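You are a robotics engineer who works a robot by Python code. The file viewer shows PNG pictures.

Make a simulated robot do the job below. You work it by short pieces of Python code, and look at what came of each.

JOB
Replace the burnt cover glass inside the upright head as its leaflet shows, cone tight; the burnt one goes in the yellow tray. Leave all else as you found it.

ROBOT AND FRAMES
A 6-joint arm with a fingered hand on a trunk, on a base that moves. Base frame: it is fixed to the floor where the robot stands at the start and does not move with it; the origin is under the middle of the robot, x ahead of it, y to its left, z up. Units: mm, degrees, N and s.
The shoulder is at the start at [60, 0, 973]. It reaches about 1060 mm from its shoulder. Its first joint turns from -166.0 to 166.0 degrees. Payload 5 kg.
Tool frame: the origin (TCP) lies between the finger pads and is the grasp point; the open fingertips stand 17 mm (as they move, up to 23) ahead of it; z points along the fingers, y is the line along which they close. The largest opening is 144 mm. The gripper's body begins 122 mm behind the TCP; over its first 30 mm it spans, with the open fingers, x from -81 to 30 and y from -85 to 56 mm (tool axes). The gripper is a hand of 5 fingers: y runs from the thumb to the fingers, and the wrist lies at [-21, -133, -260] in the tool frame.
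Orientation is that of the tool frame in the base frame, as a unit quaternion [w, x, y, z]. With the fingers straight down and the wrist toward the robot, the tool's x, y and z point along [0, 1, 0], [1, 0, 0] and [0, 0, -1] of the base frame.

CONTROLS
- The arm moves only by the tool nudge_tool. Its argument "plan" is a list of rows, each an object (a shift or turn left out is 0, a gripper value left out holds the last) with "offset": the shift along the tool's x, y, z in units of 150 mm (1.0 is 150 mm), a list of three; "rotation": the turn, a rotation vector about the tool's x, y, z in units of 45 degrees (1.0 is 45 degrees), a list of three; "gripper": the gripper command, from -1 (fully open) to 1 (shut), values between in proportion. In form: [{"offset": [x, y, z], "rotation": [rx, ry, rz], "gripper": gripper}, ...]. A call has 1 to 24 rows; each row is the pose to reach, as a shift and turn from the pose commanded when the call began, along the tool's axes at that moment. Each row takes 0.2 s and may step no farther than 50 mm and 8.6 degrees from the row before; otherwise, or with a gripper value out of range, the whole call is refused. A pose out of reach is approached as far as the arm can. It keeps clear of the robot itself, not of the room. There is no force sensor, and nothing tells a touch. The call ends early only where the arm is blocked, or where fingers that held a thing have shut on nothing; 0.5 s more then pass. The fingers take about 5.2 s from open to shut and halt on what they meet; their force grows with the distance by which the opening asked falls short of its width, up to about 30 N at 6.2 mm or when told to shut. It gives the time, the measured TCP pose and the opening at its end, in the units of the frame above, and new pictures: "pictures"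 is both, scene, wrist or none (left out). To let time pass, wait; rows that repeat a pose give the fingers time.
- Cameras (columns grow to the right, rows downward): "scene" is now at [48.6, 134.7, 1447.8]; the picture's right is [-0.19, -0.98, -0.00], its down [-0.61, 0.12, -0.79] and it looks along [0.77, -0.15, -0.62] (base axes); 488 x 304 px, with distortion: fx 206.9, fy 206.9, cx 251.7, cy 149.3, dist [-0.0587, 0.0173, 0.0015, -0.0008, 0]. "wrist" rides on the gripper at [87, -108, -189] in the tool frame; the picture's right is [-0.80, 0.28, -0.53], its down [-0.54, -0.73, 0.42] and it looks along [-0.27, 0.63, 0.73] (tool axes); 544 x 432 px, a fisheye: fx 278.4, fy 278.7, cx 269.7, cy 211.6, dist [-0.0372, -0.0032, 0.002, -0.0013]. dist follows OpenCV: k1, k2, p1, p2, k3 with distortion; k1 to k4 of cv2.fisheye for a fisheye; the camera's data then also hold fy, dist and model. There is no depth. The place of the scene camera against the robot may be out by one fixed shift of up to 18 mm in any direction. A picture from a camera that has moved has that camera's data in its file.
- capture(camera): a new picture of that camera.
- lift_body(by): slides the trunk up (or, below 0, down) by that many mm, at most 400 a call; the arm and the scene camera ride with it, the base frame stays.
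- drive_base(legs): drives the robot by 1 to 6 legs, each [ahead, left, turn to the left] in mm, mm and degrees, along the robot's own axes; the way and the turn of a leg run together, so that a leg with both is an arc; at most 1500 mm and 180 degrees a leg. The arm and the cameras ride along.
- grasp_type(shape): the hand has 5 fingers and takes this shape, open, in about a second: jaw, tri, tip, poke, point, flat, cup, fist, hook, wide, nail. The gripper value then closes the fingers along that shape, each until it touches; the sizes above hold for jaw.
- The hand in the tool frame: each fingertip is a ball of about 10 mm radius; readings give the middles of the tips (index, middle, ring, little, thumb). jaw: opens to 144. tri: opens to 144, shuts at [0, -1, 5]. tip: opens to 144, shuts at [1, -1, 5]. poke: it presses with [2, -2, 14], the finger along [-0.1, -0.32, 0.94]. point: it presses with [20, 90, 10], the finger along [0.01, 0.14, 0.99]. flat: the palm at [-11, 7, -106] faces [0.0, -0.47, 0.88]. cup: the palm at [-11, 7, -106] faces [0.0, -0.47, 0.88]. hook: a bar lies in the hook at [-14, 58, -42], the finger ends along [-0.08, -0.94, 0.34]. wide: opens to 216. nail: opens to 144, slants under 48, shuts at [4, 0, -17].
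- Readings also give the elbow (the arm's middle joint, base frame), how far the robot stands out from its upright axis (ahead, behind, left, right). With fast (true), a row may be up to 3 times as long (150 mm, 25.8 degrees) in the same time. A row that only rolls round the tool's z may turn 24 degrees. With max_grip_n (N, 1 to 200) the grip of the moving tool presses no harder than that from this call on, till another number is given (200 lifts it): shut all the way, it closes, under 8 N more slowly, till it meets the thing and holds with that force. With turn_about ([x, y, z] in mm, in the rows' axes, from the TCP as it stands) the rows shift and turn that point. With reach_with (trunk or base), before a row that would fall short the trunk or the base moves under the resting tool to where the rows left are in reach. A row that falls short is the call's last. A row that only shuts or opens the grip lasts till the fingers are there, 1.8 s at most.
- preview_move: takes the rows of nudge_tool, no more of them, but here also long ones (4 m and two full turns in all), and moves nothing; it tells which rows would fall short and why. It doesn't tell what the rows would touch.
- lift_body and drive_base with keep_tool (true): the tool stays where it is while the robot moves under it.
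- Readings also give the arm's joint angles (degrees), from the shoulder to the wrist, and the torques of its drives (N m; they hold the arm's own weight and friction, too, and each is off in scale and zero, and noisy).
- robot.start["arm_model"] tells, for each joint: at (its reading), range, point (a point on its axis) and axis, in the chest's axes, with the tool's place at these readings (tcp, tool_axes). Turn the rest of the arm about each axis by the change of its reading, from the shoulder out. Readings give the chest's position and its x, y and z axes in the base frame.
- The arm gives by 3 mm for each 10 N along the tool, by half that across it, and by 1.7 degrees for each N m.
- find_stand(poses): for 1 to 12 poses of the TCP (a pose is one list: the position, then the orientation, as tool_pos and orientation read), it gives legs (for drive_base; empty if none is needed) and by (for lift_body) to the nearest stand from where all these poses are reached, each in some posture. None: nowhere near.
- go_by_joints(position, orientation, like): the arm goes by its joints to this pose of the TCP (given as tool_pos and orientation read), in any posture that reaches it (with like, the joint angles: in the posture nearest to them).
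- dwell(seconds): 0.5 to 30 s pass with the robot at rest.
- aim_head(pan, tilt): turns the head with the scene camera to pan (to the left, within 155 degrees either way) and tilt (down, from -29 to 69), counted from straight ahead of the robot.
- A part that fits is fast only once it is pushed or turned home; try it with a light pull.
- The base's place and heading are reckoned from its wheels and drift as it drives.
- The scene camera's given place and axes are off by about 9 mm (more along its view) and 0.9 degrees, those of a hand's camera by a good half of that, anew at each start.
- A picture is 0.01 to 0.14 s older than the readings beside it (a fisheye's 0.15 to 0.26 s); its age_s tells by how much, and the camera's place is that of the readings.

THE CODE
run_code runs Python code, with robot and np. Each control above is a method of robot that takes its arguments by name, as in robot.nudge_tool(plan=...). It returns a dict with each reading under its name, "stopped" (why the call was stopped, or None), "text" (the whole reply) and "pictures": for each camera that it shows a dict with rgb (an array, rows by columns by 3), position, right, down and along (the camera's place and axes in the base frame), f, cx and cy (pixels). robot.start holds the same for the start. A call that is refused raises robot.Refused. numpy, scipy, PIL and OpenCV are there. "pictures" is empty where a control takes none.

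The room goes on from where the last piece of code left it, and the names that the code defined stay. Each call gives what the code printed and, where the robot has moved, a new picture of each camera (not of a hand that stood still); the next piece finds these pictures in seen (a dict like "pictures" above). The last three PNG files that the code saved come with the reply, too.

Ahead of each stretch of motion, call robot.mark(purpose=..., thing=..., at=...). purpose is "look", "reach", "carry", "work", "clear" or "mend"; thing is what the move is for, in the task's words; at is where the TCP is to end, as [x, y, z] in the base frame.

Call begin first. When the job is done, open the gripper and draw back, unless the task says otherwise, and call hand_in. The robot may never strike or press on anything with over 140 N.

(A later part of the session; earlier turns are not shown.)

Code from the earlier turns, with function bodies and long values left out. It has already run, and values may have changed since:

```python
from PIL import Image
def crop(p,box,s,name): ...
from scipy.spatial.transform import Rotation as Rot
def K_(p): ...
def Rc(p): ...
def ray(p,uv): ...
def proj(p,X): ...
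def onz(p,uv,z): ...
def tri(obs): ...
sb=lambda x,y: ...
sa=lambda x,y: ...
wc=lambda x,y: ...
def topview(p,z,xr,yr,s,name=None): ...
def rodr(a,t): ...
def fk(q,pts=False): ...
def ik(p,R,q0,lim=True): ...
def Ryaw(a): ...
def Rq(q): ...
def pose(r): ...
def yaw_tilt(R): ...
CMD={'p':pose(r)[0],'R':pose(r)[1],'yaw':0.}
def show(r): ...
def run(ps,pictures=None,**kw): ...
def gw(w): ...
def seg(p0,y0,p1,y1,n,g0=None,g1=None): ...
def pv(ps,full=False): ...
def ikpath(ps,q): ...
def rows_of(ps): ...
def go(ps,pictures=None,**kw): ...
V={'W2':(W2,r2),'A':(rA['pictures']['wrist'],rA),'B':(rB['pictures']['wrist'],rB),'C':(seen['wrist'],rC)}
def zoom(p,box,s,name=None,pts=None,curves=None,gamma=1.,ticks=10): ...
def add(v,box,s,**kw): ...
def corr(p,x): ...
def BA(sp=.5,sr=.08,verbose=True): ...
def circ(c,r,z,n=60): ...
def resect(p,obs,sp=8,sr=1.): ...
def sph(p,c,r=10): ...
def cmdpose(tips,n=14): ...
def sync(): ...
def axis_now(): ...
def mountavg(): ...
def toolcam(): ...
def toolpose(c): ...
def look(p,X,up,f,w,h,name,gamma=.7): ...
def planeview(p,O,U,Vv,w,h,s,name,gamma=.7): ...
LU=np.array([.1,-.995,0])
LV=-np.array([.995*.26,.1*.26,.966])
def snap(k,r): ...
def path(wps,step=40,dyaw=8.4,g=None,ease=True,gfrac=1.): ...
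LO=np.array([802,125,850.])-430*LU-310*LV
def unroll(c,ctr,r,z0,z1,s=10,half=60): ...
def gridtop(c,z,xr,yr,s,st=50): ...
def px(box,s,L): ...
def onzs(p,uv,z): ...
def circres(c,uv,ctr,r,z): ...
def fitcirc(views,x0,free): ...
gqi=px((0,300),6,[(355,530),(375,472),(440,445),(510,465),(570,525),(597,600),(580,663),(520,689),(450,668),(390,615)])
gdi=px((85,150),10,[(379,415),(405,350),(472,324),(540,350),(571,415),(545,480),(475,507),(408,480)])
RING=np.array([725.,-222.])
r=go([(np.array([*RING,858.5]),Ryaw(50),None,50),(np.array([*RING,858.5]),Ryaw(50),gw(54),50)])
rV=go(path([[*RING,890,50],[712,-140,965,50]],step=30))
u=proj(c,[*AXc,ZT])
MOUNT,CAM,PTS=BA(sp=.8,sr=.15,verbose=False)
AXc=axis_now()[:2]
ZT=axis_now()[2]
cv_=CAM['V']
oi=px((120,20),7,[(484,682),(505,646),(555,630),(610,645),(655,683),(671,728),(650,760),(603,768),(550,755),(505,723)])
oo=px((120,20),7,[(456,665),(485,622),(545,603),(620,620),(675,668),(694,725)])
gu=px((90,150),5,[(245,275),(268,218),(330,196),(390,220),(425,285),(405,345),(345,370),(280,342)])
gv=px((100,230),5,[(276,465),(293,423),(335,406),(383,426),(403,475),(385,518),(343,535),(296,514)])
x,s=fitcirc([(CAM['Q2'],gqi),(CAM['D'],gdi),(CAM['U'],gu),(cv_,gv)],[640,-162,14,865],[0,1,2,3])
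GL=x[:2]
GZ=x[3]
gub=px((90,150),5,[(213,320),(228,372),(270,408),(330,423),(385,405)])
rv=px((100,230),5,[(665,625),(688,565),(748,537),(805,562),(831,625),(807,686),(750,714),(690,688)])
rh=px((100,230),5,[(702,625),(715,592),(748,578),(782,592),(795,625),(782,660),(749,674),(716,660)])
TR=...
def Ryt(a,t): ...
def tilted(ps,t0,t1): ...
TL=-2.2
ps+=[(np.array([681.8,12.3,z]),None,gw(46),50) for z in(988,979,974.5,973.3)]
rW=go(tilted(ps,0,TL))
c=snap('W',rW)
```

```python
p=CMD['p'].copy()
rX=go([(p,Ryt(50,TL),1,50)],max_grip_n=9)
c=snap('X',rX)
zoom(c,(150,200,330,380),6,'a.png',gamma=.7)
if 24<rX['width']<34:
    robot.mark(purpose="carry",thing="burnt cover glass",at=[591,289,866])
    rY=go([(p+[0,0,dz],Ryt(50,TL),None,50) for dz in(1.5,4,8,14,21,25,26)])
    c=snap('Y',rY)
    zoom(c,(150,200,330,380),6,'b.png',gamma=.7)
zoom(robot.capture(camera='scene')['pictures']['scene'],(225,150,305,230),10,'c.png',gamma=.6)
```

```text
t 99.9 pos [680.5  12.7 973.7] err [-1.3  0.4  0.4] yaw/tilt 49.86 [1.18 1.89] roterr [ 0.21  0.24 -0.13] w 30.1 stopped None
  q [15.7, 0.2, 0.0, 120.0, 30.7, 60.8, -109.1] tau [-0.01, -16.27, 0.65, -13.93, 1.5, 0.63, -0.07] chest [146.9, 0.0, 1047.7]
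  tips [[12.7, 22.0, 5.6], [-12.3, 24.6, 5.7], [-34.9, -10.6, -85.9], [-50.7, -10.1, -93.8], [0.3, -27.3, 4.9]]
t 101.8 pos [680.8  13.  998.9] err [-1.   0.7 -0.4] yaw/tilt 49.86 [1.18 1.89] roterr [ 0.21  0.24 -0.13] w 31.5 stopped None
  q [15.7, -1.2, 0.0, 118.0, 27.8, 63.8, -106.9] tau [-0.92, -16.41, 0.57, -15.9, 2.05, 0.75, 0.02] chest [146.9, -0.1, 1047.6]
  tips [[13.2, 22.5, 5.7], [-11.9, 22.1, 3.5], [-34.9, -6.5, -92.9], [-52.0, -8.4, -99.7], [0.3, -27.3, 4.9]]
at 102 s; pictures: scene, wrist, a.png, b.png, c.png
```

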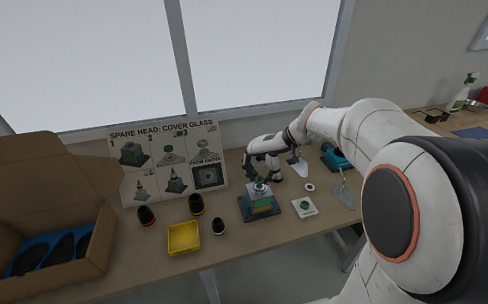

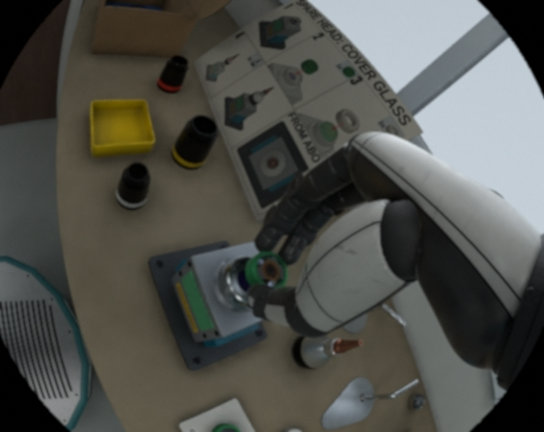

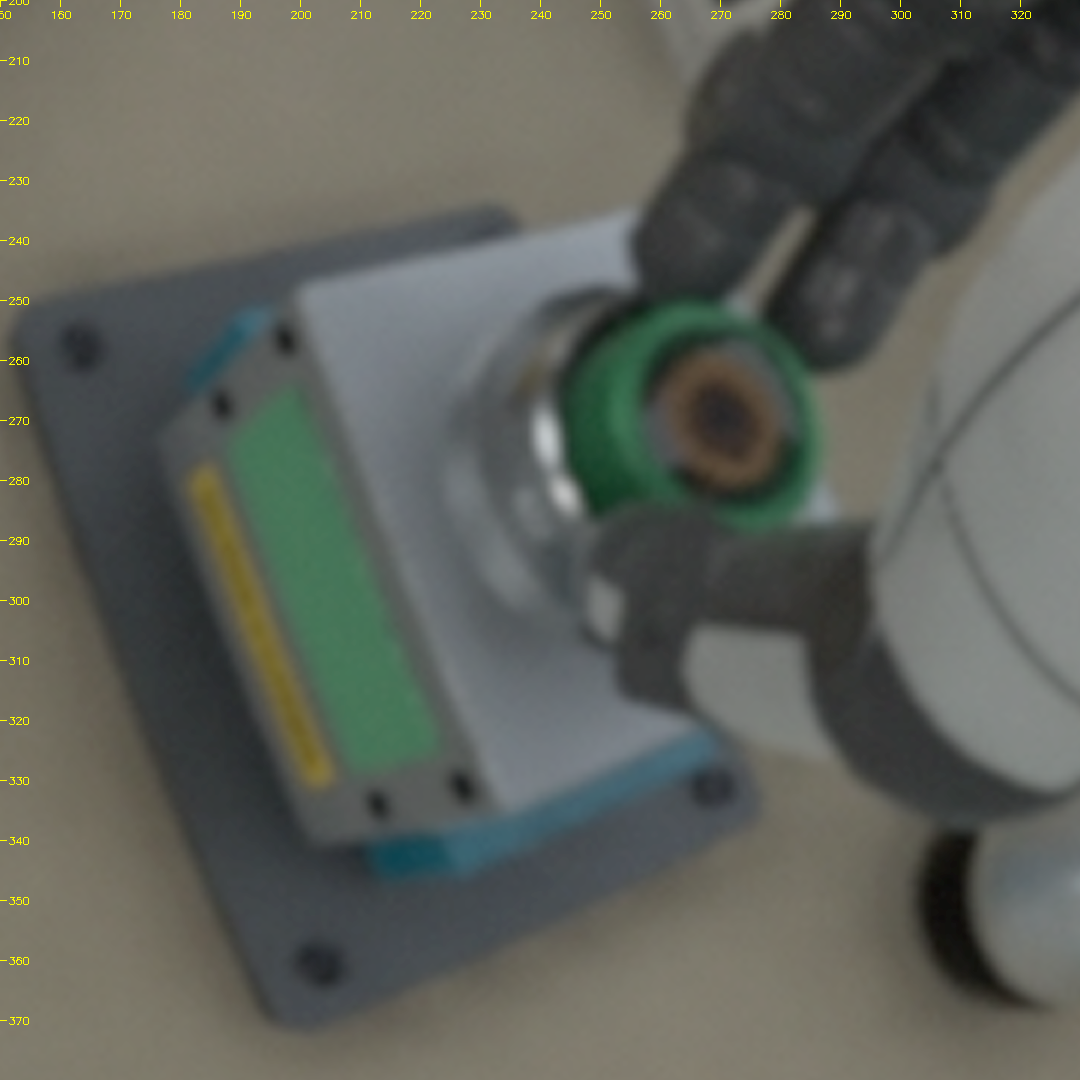

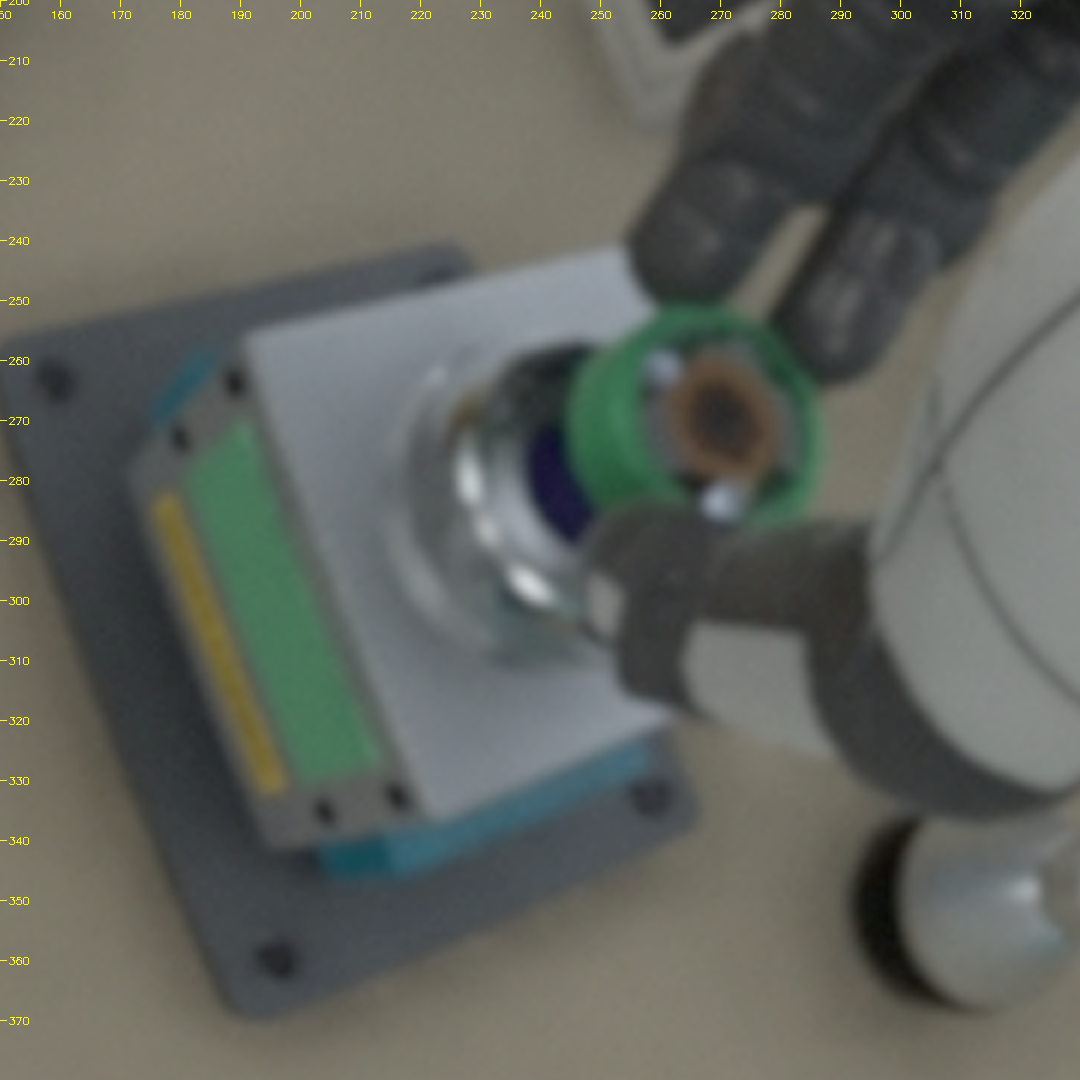

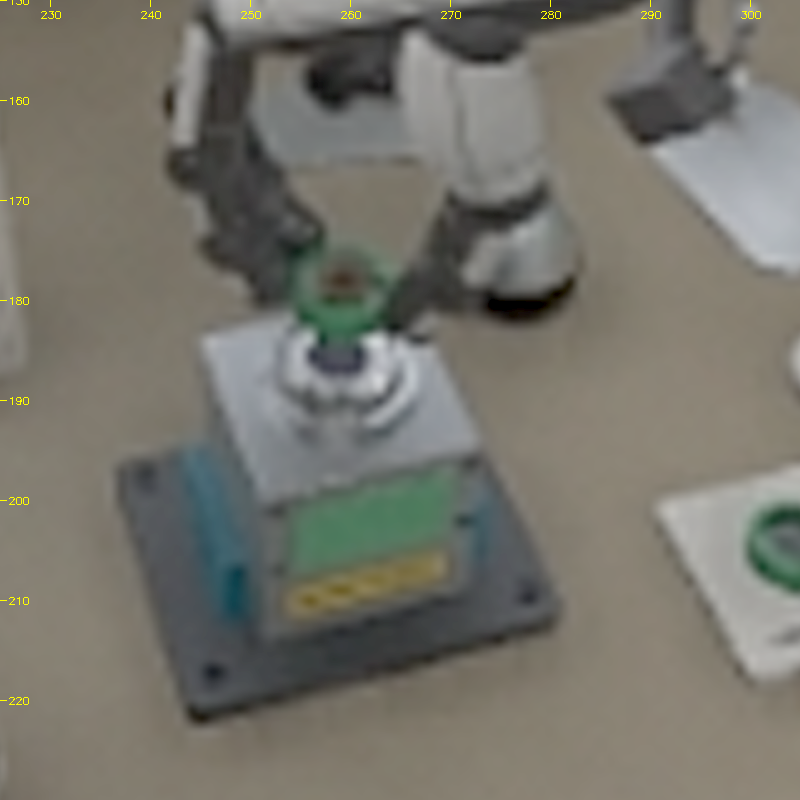

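```python
add('X',(150,200),6,hFL=(81,347),hFR=(319,964),hBR=(713,790),tFL=(295,286),tFR=(504,815))
TRAY=np.array([590.,287.5])
CH=np.array(rY['chest position'])
ps=path([[650,110,998,50],[594,276,950,50],[*TRAY,895,50]],step=36)
ps=tilted(ps,TL,TL)
print(pv(ps+[(np.array([*TRAY,864]),Ryt(50,TL))]))
ikpath(ps[::2]+[(np.array([*TRAY,864]),Ryt(50,TL))],rY['joint angles'])
```

```text
every row is in reach
   [670.78  46.48 999.12] 50.0 [  11.21   -4.43    0.    121.15   28.7    60.42 -102.64] 0.0
   [648.43 114.73 997.85] 50.0 [  1.36  -9.17   0.   126.04  29.94  52.91 -92.15] 0.0
   [625.8  182.34 989.65] 50.0 [ -9.75 -11.57   0.   129.51  30.26  44.03 -79.81] 0.0
   [603.66 247.73 970.34] 50.0 [-21.18 -10.79   0.   131.73  30.11  33.78 -66.75] 0.0
   [590.7  285.54 916.43] 50.0 [-27.77  -5.08   0.   134.83  41.64  22.01 -68.71] 0.0
   [590.  287.5 895. ] 50.0 [-28.11  -2.6    0.   135.91  50.78  19.18 -76.59] 0.0
   [590.  287.5 864. ] 50.0 [-28.1    1.35   0.   137.19  68.56  16.52 -93.64] 0.0
at 102 s; pictures: scene, wrist
```

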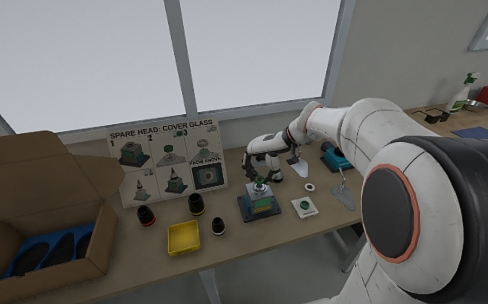

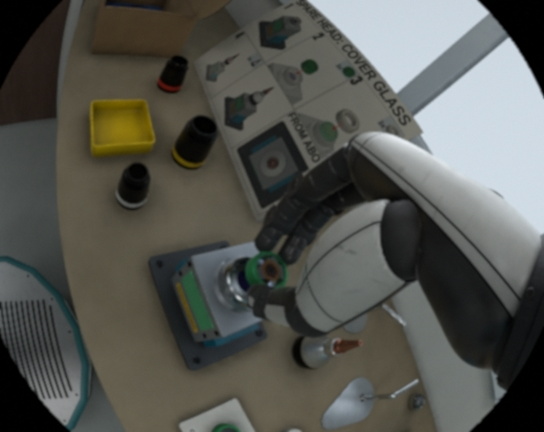

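```python
robot.mark(purpose="carry",thing="burnt cover glass (to the yellow tray)",at=[*TRAY,865])
rZ=go(ps)
c=snap('Z',rZ)
zoom(c,(150,170,360,380),5,'a.png',pts=[proj(c,X) for X in TR],gamma=.7)
zoom(robot.capture(camera='scene')['pictures']['scene'],(130,150,260,270),8,'b.png',gamma=.6)
```

```text
t 104.9 pos [589.4 288.3 893.8] err [-0.6  0.8 -1.2] yaw/tilt 49.87 [1.46 1.66] roterr [-0.02 -0.04 -0.13] w 30.8 stopped None
  q [-28.0, -2.5, 0.0, 136.2, 52.0, 18.8, -77.6] tau [-0.11, -15.87, 0.67, -15.12, 0.73, -0.23, 0.02] chest [146.1, 0.1, 1048.1]
  tips [[12.5, 22.3, 4.9], [-13.2, 23.1, 4.0], [-34.9, -6.5, -92.9], [-52.0, -8.4, -99.7], [0.3, -27.3, 4.9]]
at 105 s; pictures: scene, wrist, a.png, b.png
```

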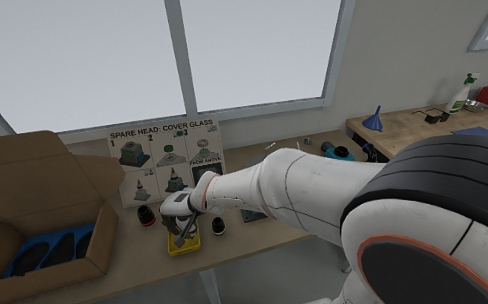

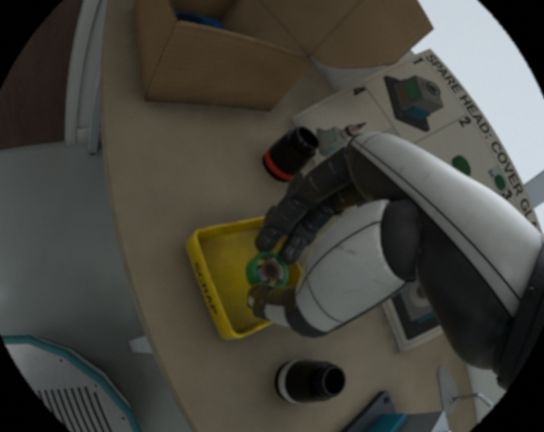

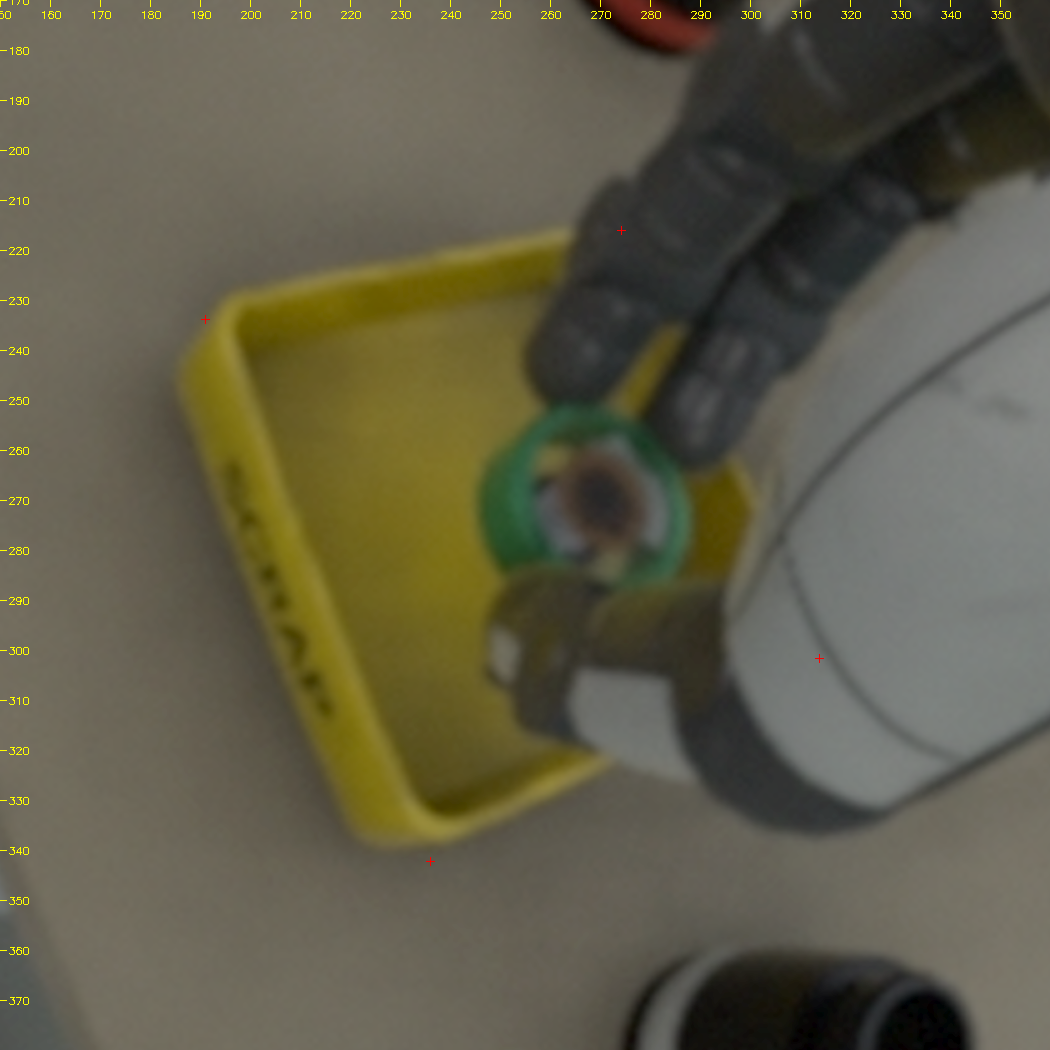

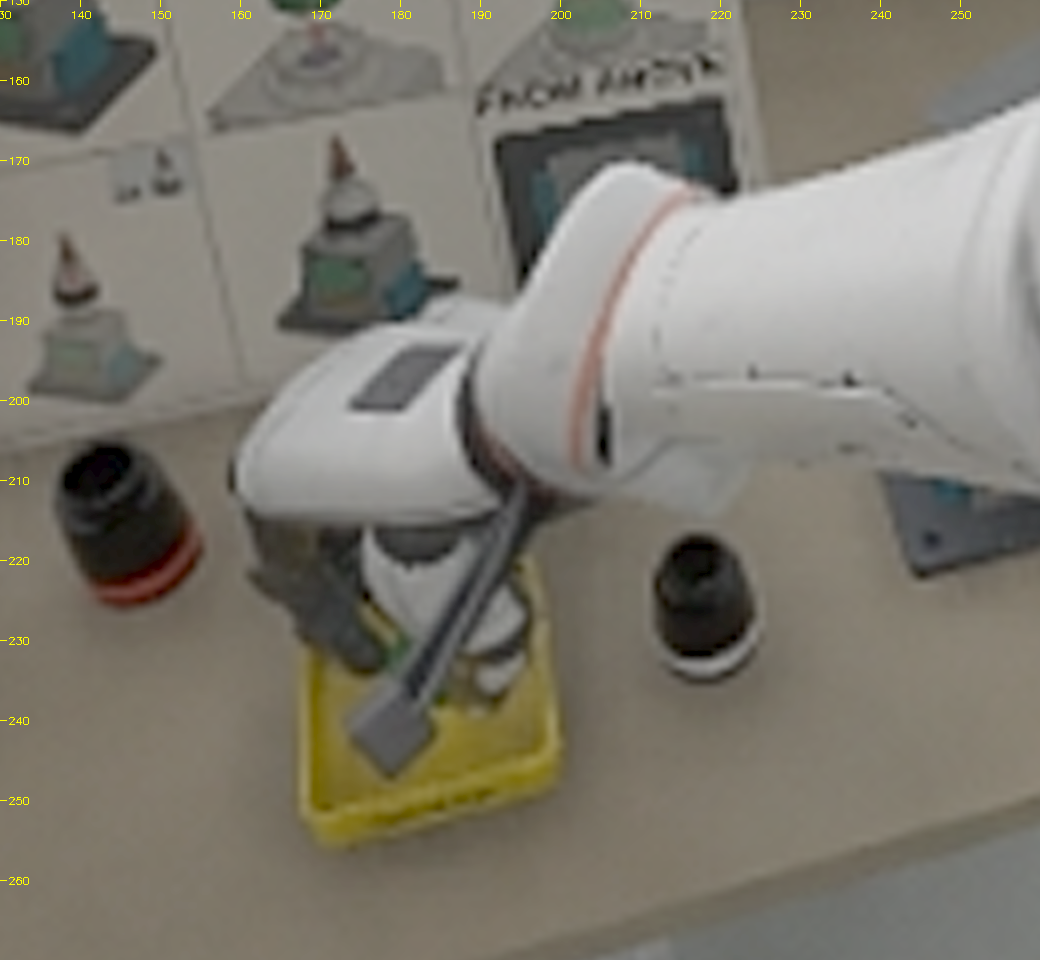

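```python
T2=[tri([(c,px((150,170),5,a)),(CAM['S'],px((80,75),7,b))]) for a,b in zip([(222,302),(424,840)],[(114,84),(120,398)])];print(T2)
fl,fr=T2[0][0],T2[1][0];e=(fl-fr)[:2];ctr=(fl+fr)[:2]/2+np.array([e[1],-e[0]])/2;print(ctr)
TRAY=ctr-1.5*np.array([.64,.77])
assert np.linalg.norm(TRAY-[590,288])<7
robot.mark(purpose="carry",thing="burnt cover glass (to the yellow tray)",at=[*TRAY,865])
r=go([(np.array([*TRAY,z]),Ryt(50,TL),None,50) for z in(887,878,871,867,865,864.5)])
c=snap('Z2',r);print(toolpose(c)[0])
zoom(c,(150,170,360,380),5,'a.png',pts=[proj(c,X[0]) for X in T2],gamma=.7)
```

```text
[(array([539.51, 335.81, 868.59]), [array([-1.6,  1.5]), array([ 1. , -0.8])]), (array([548.78, 239.74, 869.38]), [array([-0.6,  0.6]), array([ 0.4, -0.3])])]
[592.18 292.41]
t 106.4 pos [589.9 292.  865. ] err [-1.32  0.74  0.5 ] yaw/tilt 49.87 [1.46 1.66] roterr [-0.02 -0.04 -0.13] w 30.8 stopped None
  q [-28.3, 1.6, 0.0, 136.8, 68.5, 16.1, -93.0] tau [-0.09, -16.12, 0.6, -14.19, 0.8, 0.19, -0.04] chest [146.2, 0.1, 1048.1]
  tips [[12.5, 22.3, 4.9], [-13.2, 23.1, 4.0], [-34.9, -6.5, -92.9], [-52.0, -8.4, -99.7], [0.3, -27.3, 4.9]]
[590.71 291.36 863.99]
at 106 s; pictures: scene, wrist, a.png
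```

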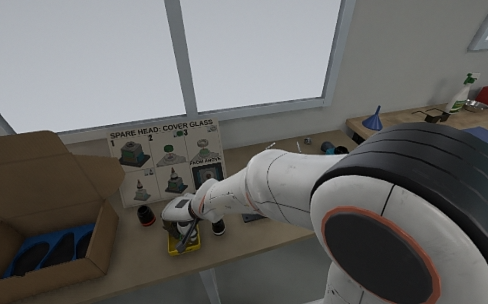

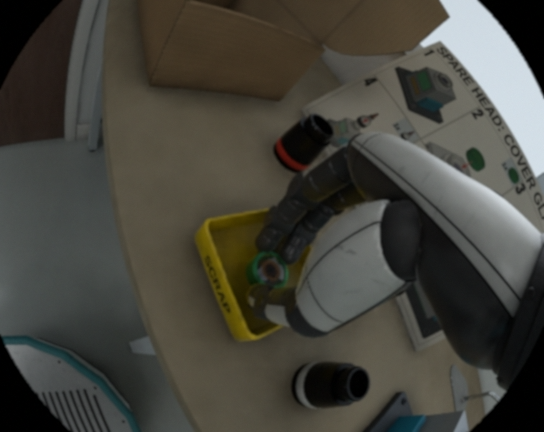

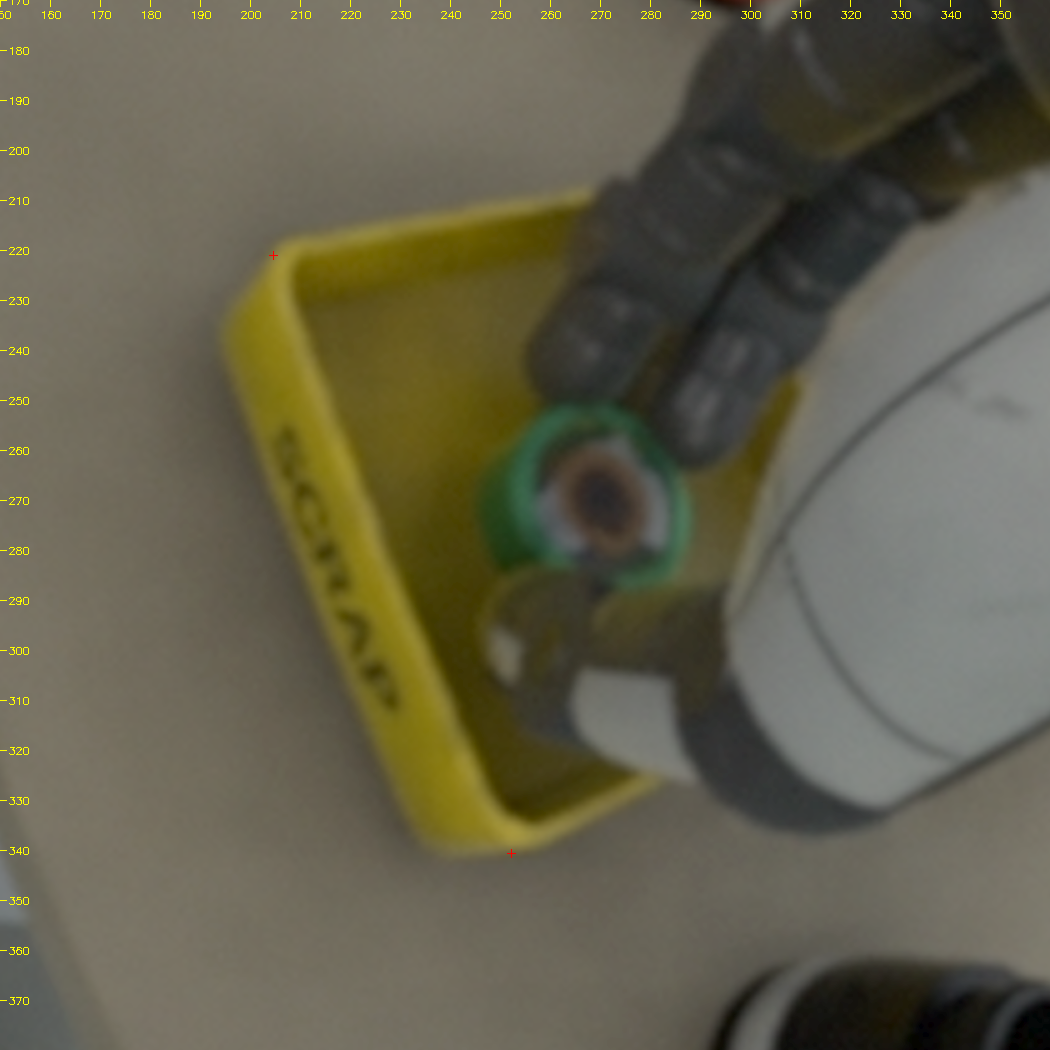

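```python
robot.mark(purpose="clear",thing="burnt cover glass",at=[*TRAY,910])
r=go([(np.array([*TRAY,864.5]),Ryt(50,TL),gw(39),50)])
robot.mark(purpose="reach",thing="new cover glass",at=[*GL,867.5])
ps=path([[*TRAY,905,50],[598,225,975,50],[615,20,1000,50],[634,-135,965,50],[*GL,888,50]],step=40)
ps=[(e[0],Ryt(50,TL),gw(39 if e[0][1]>270 else 48),50) for e in ps]
r=go(ps)
c=snap('a',r);print(toolpose(c)[0])
zoom(c,(160,60,360,350),4,'a.png',pts=[proj(c,X) for X in PTS.values()],curves=[proj(c,circ(GL,14,GZ))],gamma=.7)
zoom(robot.capture(camera='scene')['pictures']['scene'],(150,140,350,270),6,'b.png',gamma=.6)
```

```text
t 107.4 pos [589.9 292.  865.3] err [-1.32  0.74  0.8 ] yaw/tilt 49.87 [1.61 1.73] roterr [ 0.05 -0.19 -0.13] w 37.0 stopped None
  q [-28.3, 1.6, 0.0, 136.8, 68.4, 16.1, -93.0] tau [-0.59, -16.48, 0.57, -13.9, 0.74, 0.22, -0.03] chest [146.2, 0.1, 1048.1]
  tips [[12.5, 26.3, 5.8], [-13.8, 28.1, 5.1], [-34.9, -6.5, -92.9], [-52.0, -8.4, -99.7], [1.0, -29.6, 4.0]]
t 112.0 pos [ 640.9 -162.7  889. ] err [2.11 0.53 1.  ] yaw/tilt 49.87 [1.65 1.84] roterr [ 0.16 -0.23 -0.13] w 49.2 stopped None
  q [38.7, 13.8, 0.0, 117.0, 28.9, 68.9, -136.7] tau [-1.0, -20.41, 0.67, -12.48, 2.02, 1.61, 0.01] chest [145.6, -0.5, 1047.5]
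  tips [[12.1, 33.2, 4.8], [-13.4, 33.6, 4.6], [-35.1, -9.6, -78.7], [-53.2, -10.5, -88.3], [0.1, -35.2, 3.9]]
[ 640.62 -162.3   888.48]
at 112 s; pictures: scene, wrist, a.png, b.png
```

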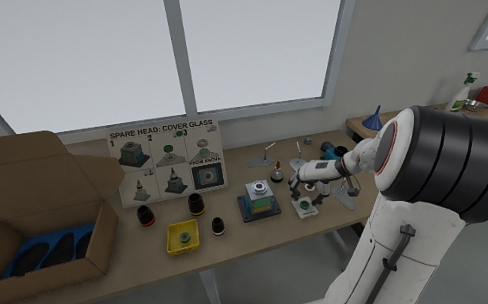

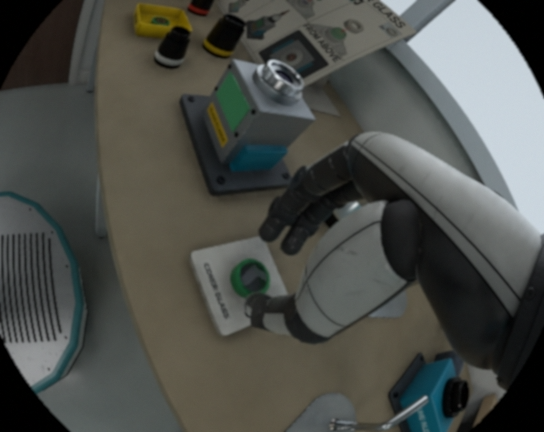

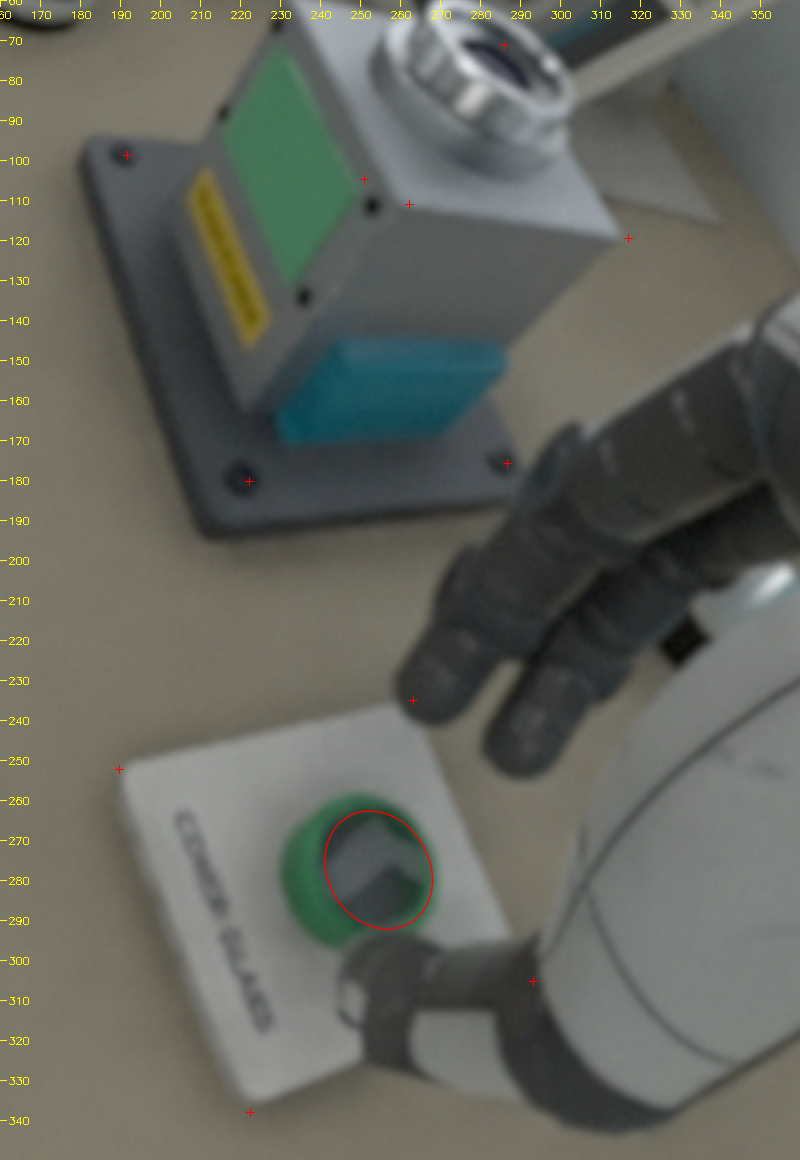

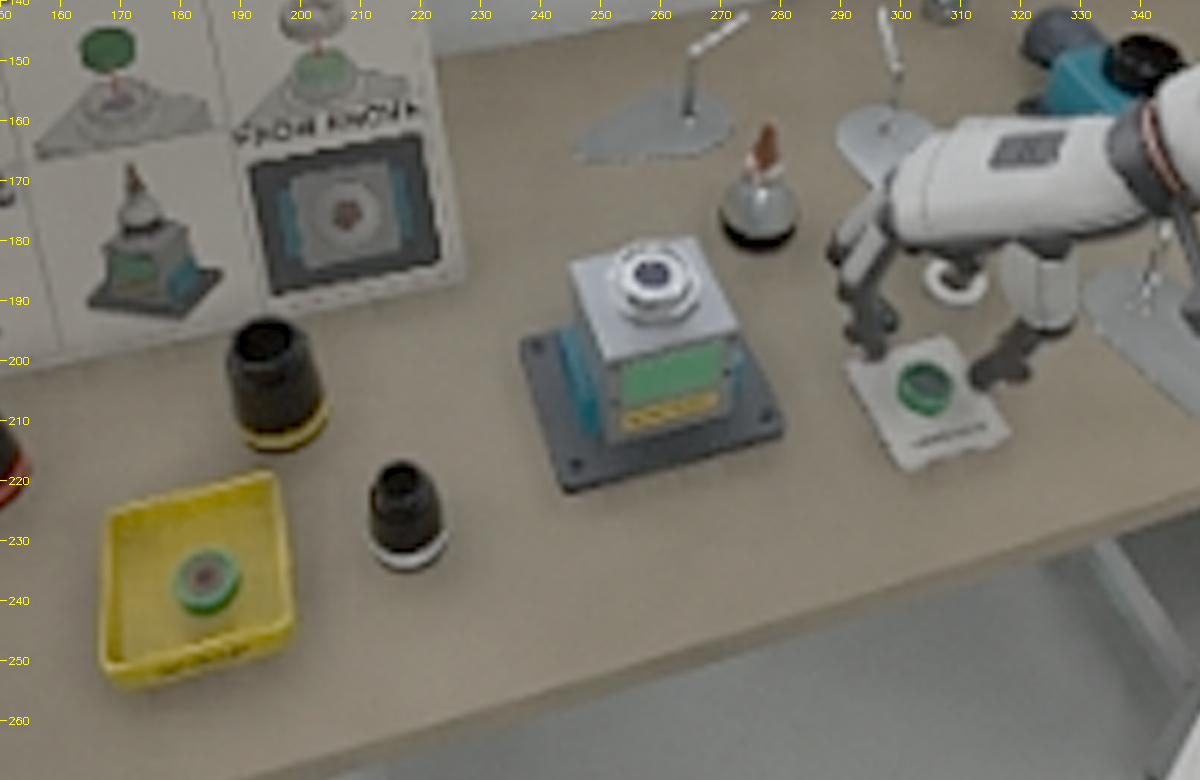

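```python
add('a',(160,60),4,hFL=(123,154),hFR=(241,479),hBR=(500,462),tBR=(623,236),tFR=(399,200),pFL=(114,770),pFR=(246,1110))
MOUNT,CAM,PTS=BA(sp=.8,sr=.15,verbose=False);print(MOUNT,axis_now(),PTS['pBL'],PTS['hFL'])
AXc=axis_now()[:2];ZT=axis_now()[2]
for k in 'SXa':print(k,toolpose(CAM[k])[0],yaw_tilt(toolpose(CAM[k])[1]))
a=zoom(CAM['a'],(222,248,282,308),11,gamma=.6);b=zoom(CAM['X'],(235,240,295,300),11,gamma=.6)
Image.fromarray(np.hstack([a,b])).save('a.png')
zoom(CAM['a'],(245,48,315,118),12,'b.png',gamma=.8,curves=[proj(CAM['a'],circ(AXc,19.5,ZT+21.5))])
```

```text
[ 0.39  1.74 -1.09  0.06 -0.42  0.19] [681.48  11.98 939.18] [ 674.48 -118.85  848.76] [627.31  69.47 854.51]
S [680.94  11.81 977.97] (np.float64(50.08), array([-0.07,  0.19]))
X [681.64  13.09 973.35] (np.float64(49.91), array([1.17, 1.83]))
a [ 641.63 -162.79  888.78] (np.float64(49.78), array([1.52, 1.65]))
at 112 s; pictures: a.png, b.png
```

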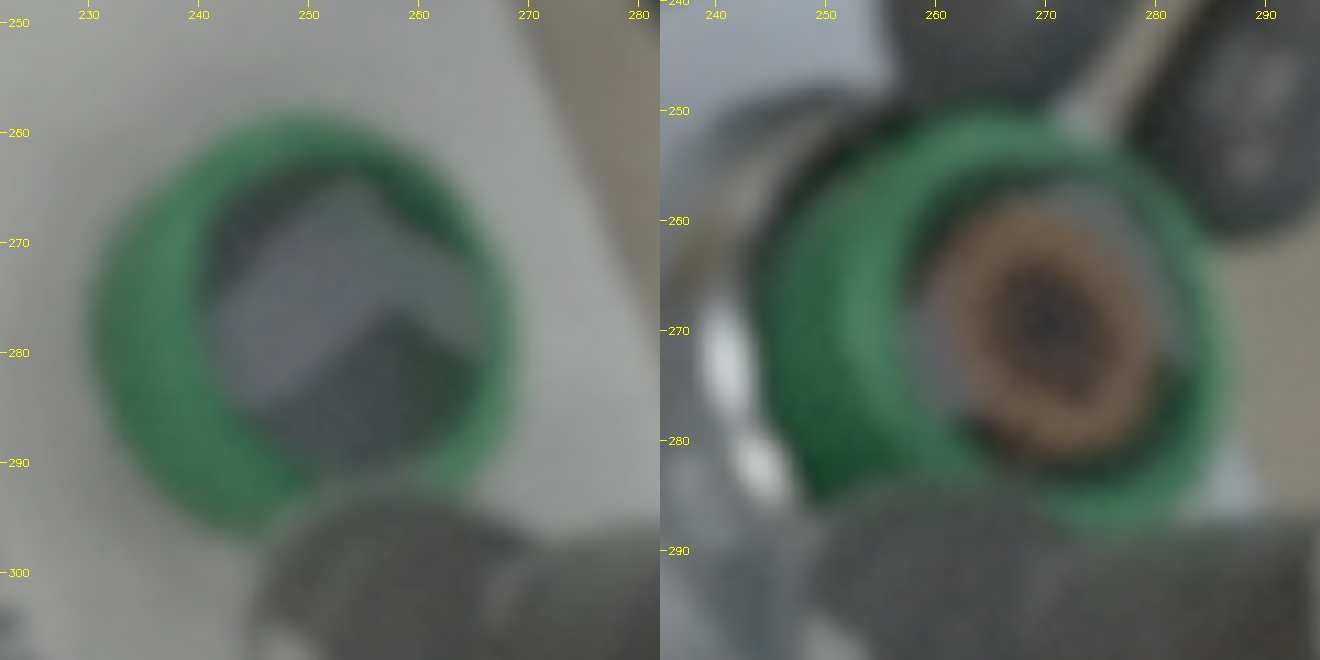

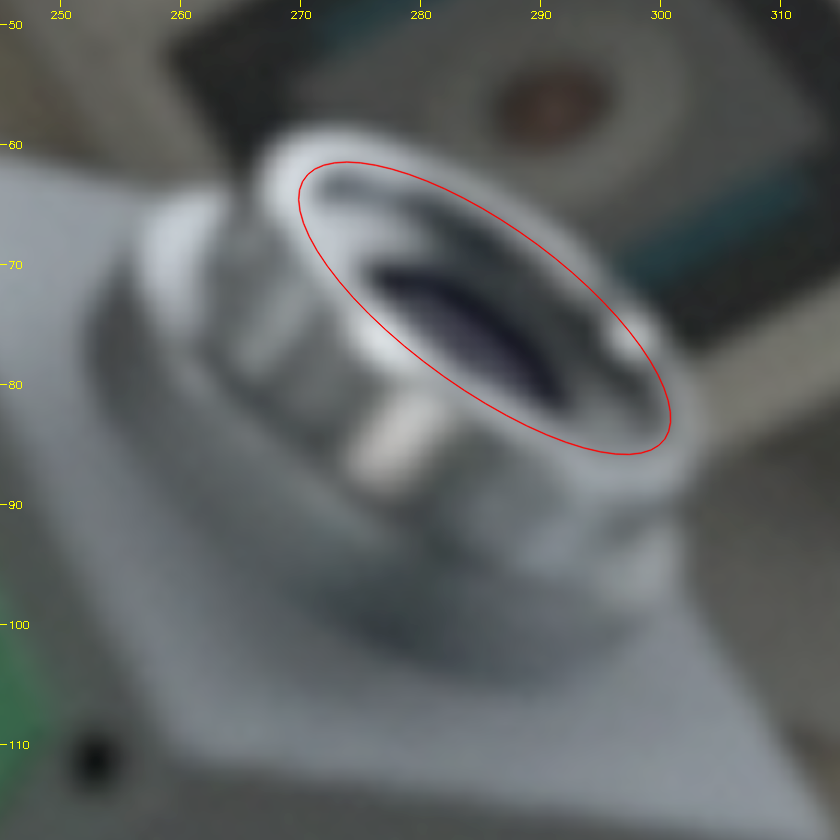

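```python
ga=px((222,248),11,[(196,300),(213,220),(262,173),(325,160),(400,190),(460,255),(484,345),(462,425),(400,468),(290,455),(225,390)])
gx=px((235,240),11,[(x-660,y) for x,y in[(896,300),(915,220),(965,168),(1030,153),(1110,185),(1172,255),(1200,350),(1182,430),(1130,478),(1070,487),(990,458),(925,390)]])
x,s=fitcirc([(CAM['Q2'],gqi),(CAM['U'],gu),(CAM['V'],gv),(CAM['a'],ga)],[640,-162,14,865],[0,1,2,3]);print('new inner',x,s);GL=x[:2];GZ=x[3]
xo,s=fitcirc([(CAM['V'],oi),(CAM['X'],gx)],[*AXc,14,970],[0,1,2,3]);print('old',xo,s)
print('old X only',fitcirc([(CAM['X'],gx)],[*AXc,14,970],[0,1,2]))
print('new a only',fitcirc([(CAM['a'],ga)],x,[0,1,2]))
print('bottom',fitcirc([(CAM['a'],px((222,248),11,[(100,245),(85,320),(103,410),(160,495),(230,540)]))],[*GL,17.8,850],[3]))
```

```text
new inner [ 638.65 -163.07   13.92  862.81] 0.38
old [682.91  12.56  13.79 969.54] 0.46
old X only (array([683.01,  12.57,  13.73, 970.  ]), 0.14)
new a only (array([ 638.61, -162.92,   13.6 ,  862.81]), 0.08)
bottom (array([ 638.65, -163.07,   17.8 ,  850.89]), 0.21)
at 112 s; pictures: none, as the robot has not moved
```

```python
robot.mark(purpose="reach",thing="new cover glass",at=[*GL,866.5])
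g=GL-[1.8,.2]
ps=[(np.array([*g,z]),Ryt(50,TL),gw(43),50) for z in(879,871,867,866.2)]
r=go(ps)
print(toolpose(snap('b0',r))[0])
r=go([(ps[-1][0],ps[-1][1],1,50)],max_grip_n=9)
c=snap('b',r);print(toolpose(c)[0])
zoom(c,(160,60,360,350),4,'a.png',pts=[proj(c,X) for X in PTS.values()],curves=[proj(c,circ(GL,14,GZ))],gamma=.7)
Image.fromarray(np.hstack([zoom(k,(235,240,295,300),11,gamma=.6) for k in(c,V['Y'][0])])).save('b.png')
```

```text
t 112.9 pos [ 635.7 -162.6  866.2] err [-1.15  0.67  0.  ] yaw/tilt 49.87 [1.5  1.77] roterr [ 0.09 -0.08 -0.13] w 43.8 stopped None
  q [39.1, 15.7, 0.0, 118.2, 30.9, 66.7, -138.9] tau [-0.34, -20.89, 0.63, -12.2, 1.93, 1.73, -0.04] chest [145.7, -0.5, 1047.5]
  tips [[12.1, 31.1, 4.6], [-12.5, 31.9, 4.6], [-35.1, -9.6, -78.7], [-53.2, -10.5, -88.3], [0.7, -31.0, 4.4]]
[ 637.98 -163.58  866.86]
t 114.6 pos [ 635.7 -162.7  866.7] err [-1.15  0.57  0.5 ] yaw/tilt 49.87 [1.5  1.77] roterr [ 0.09 -0.08 -0.13] w 29.6 stopped None
  q [39.1, 15.6, 0.0, 118.2, 30.9, 66.7, -138.9] tau [-0.71, -20.07, 0.71, -12.14, 1.75, 1.74, 0.01] chest [145.6, -0.5, 1047.5]
  tips [[12.9, 23.5, 6.1], [-12.0, 24.2, 5.0], [-34.6, -9.6, -85.5], [-51.2, -9.8, -95.2], [0.6, -26.3, 4.1]]
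[ 637.89 -163.6   867.34]
at 115 s; pictures: scene, wrist, a.png, b.png
```

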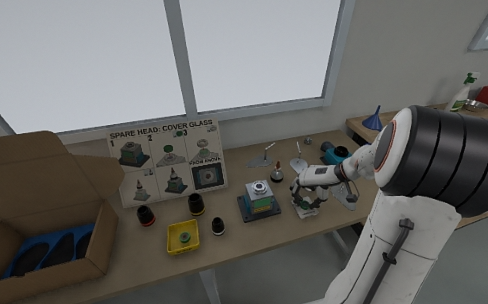

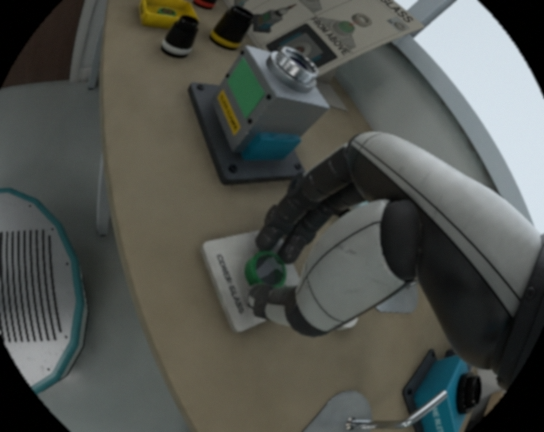

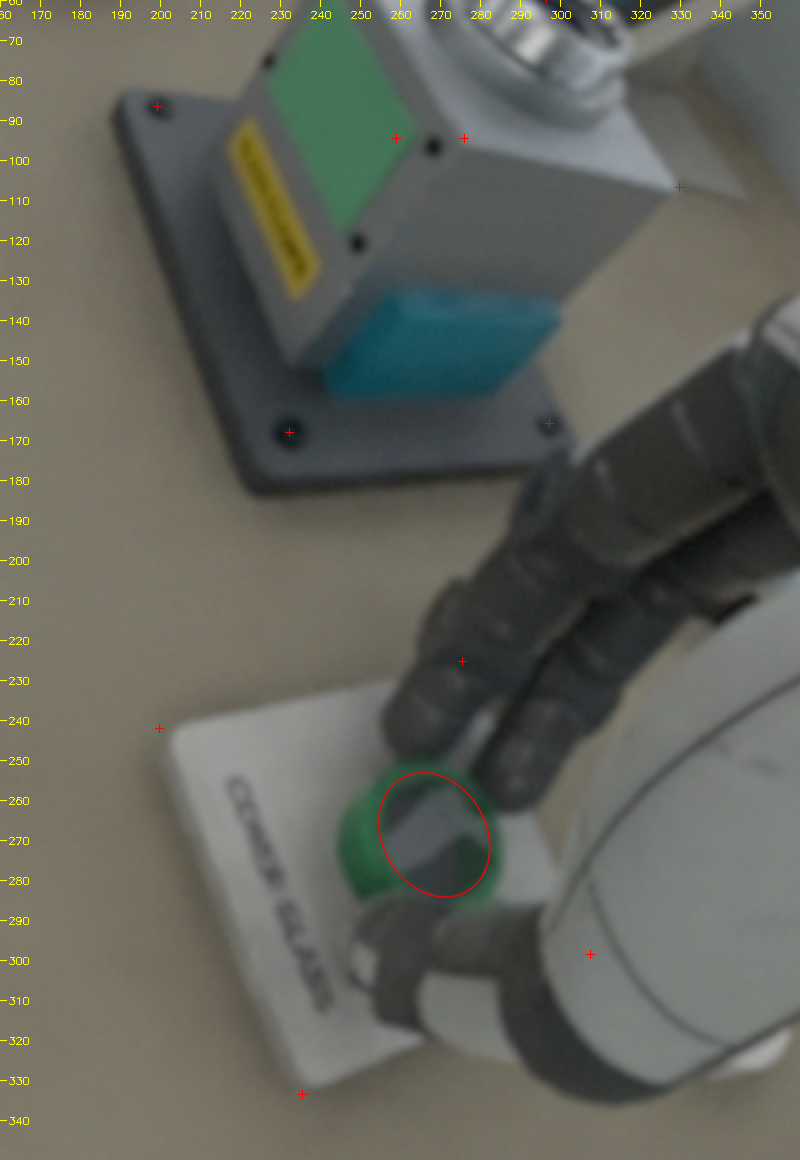

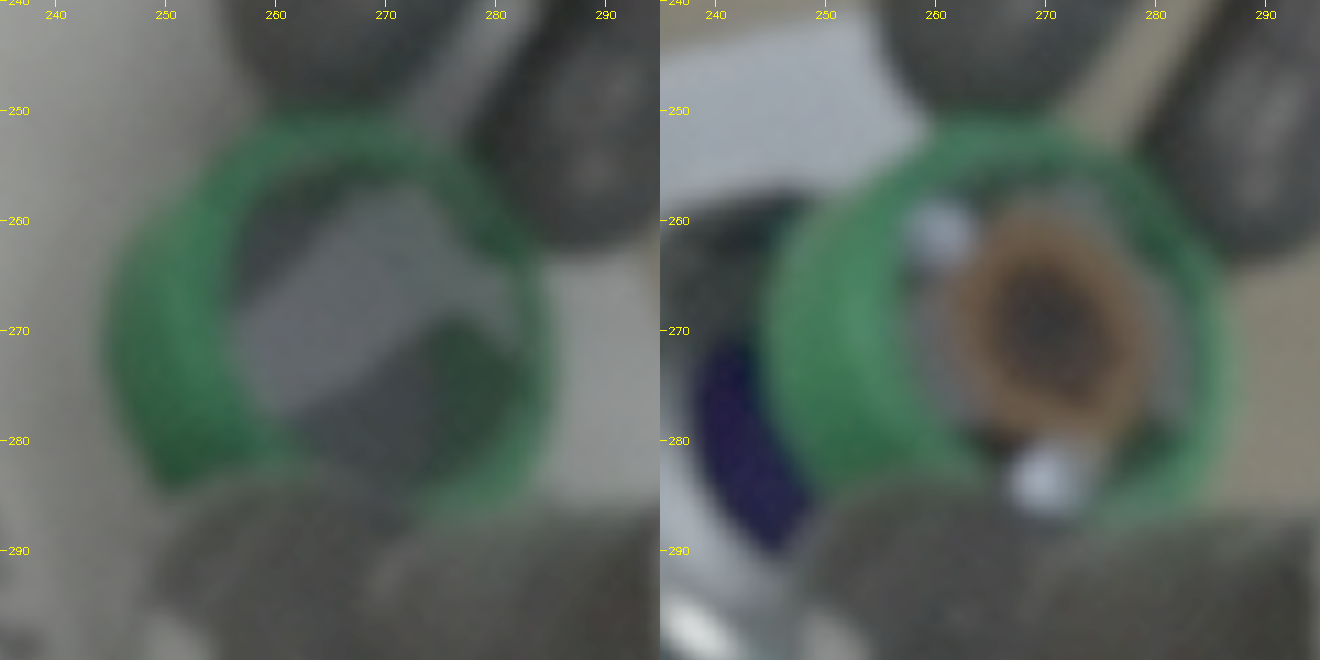

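```python
robot.mark(purpose="carry",thing="new cover glass",at=[681.3,12.2,974])
p=CMD['p'].copy()
ps=[(p+[0,0,dz],Ryt(50,TL),None,50) for dz in(3,9,20)]
keep=CMD['p'];CMD['p']=ps[-1][0]
ps+=tilted(path([[640,-152,950,50],[668,-40,1000,50],[681.3,12.2,993,50]],step=28,ease=False),TL,TL);CMD['p']=keep
ps+=[(np.array([681.3,12.2,z]),Ryt(50,TL),None,50) for z in(987,984.5,984)]
r=go(ps)
c=snap('c',r);print(toolpose(c)[0])
zoom(c,(150,200,330,380),6,'a.png',pts=[proj(c,X) for X in PTS.values()],gamma=.7)
Image.fromarray(np.hstack([zoom(k,(235,240,295,300),11,gamma=.6) for k in(c,V['b'][0])])).save('b.png')
zoom(robot.capture(camera='scene')['pictures']['scene'],(225,150,305,230),10,'c.png',gamma=.6)
```

```text
t 118.1 pos [682.1  14.1 984.5] err [0.8 1.9 0.5] yaw/tilt 49.87 [1.5  1.77] roterr [ 0.09 -0.08 -0.13] w 26.2 stopped None
  q [15.6, -0.6, 0.0, 119.2, 29.5, 61.9, -108.1] tau [-0.94, -16.56, 0.69, -15.94, 2.07, 0.82, 0.03] chest [146.3, 0.0, 1047.8]
  tips [[12.8, 22.3, 5.6], [-11.9, 22.8, 4.8], [-36.5, -5.8, -93.7], [-51.4, -8.2, -100.6], [0.6, -26.3, 4.1]]
[682.64  13.64 985.06]
at 118 s; pictures: scene, wrist, a.png, b.png, c.png
```

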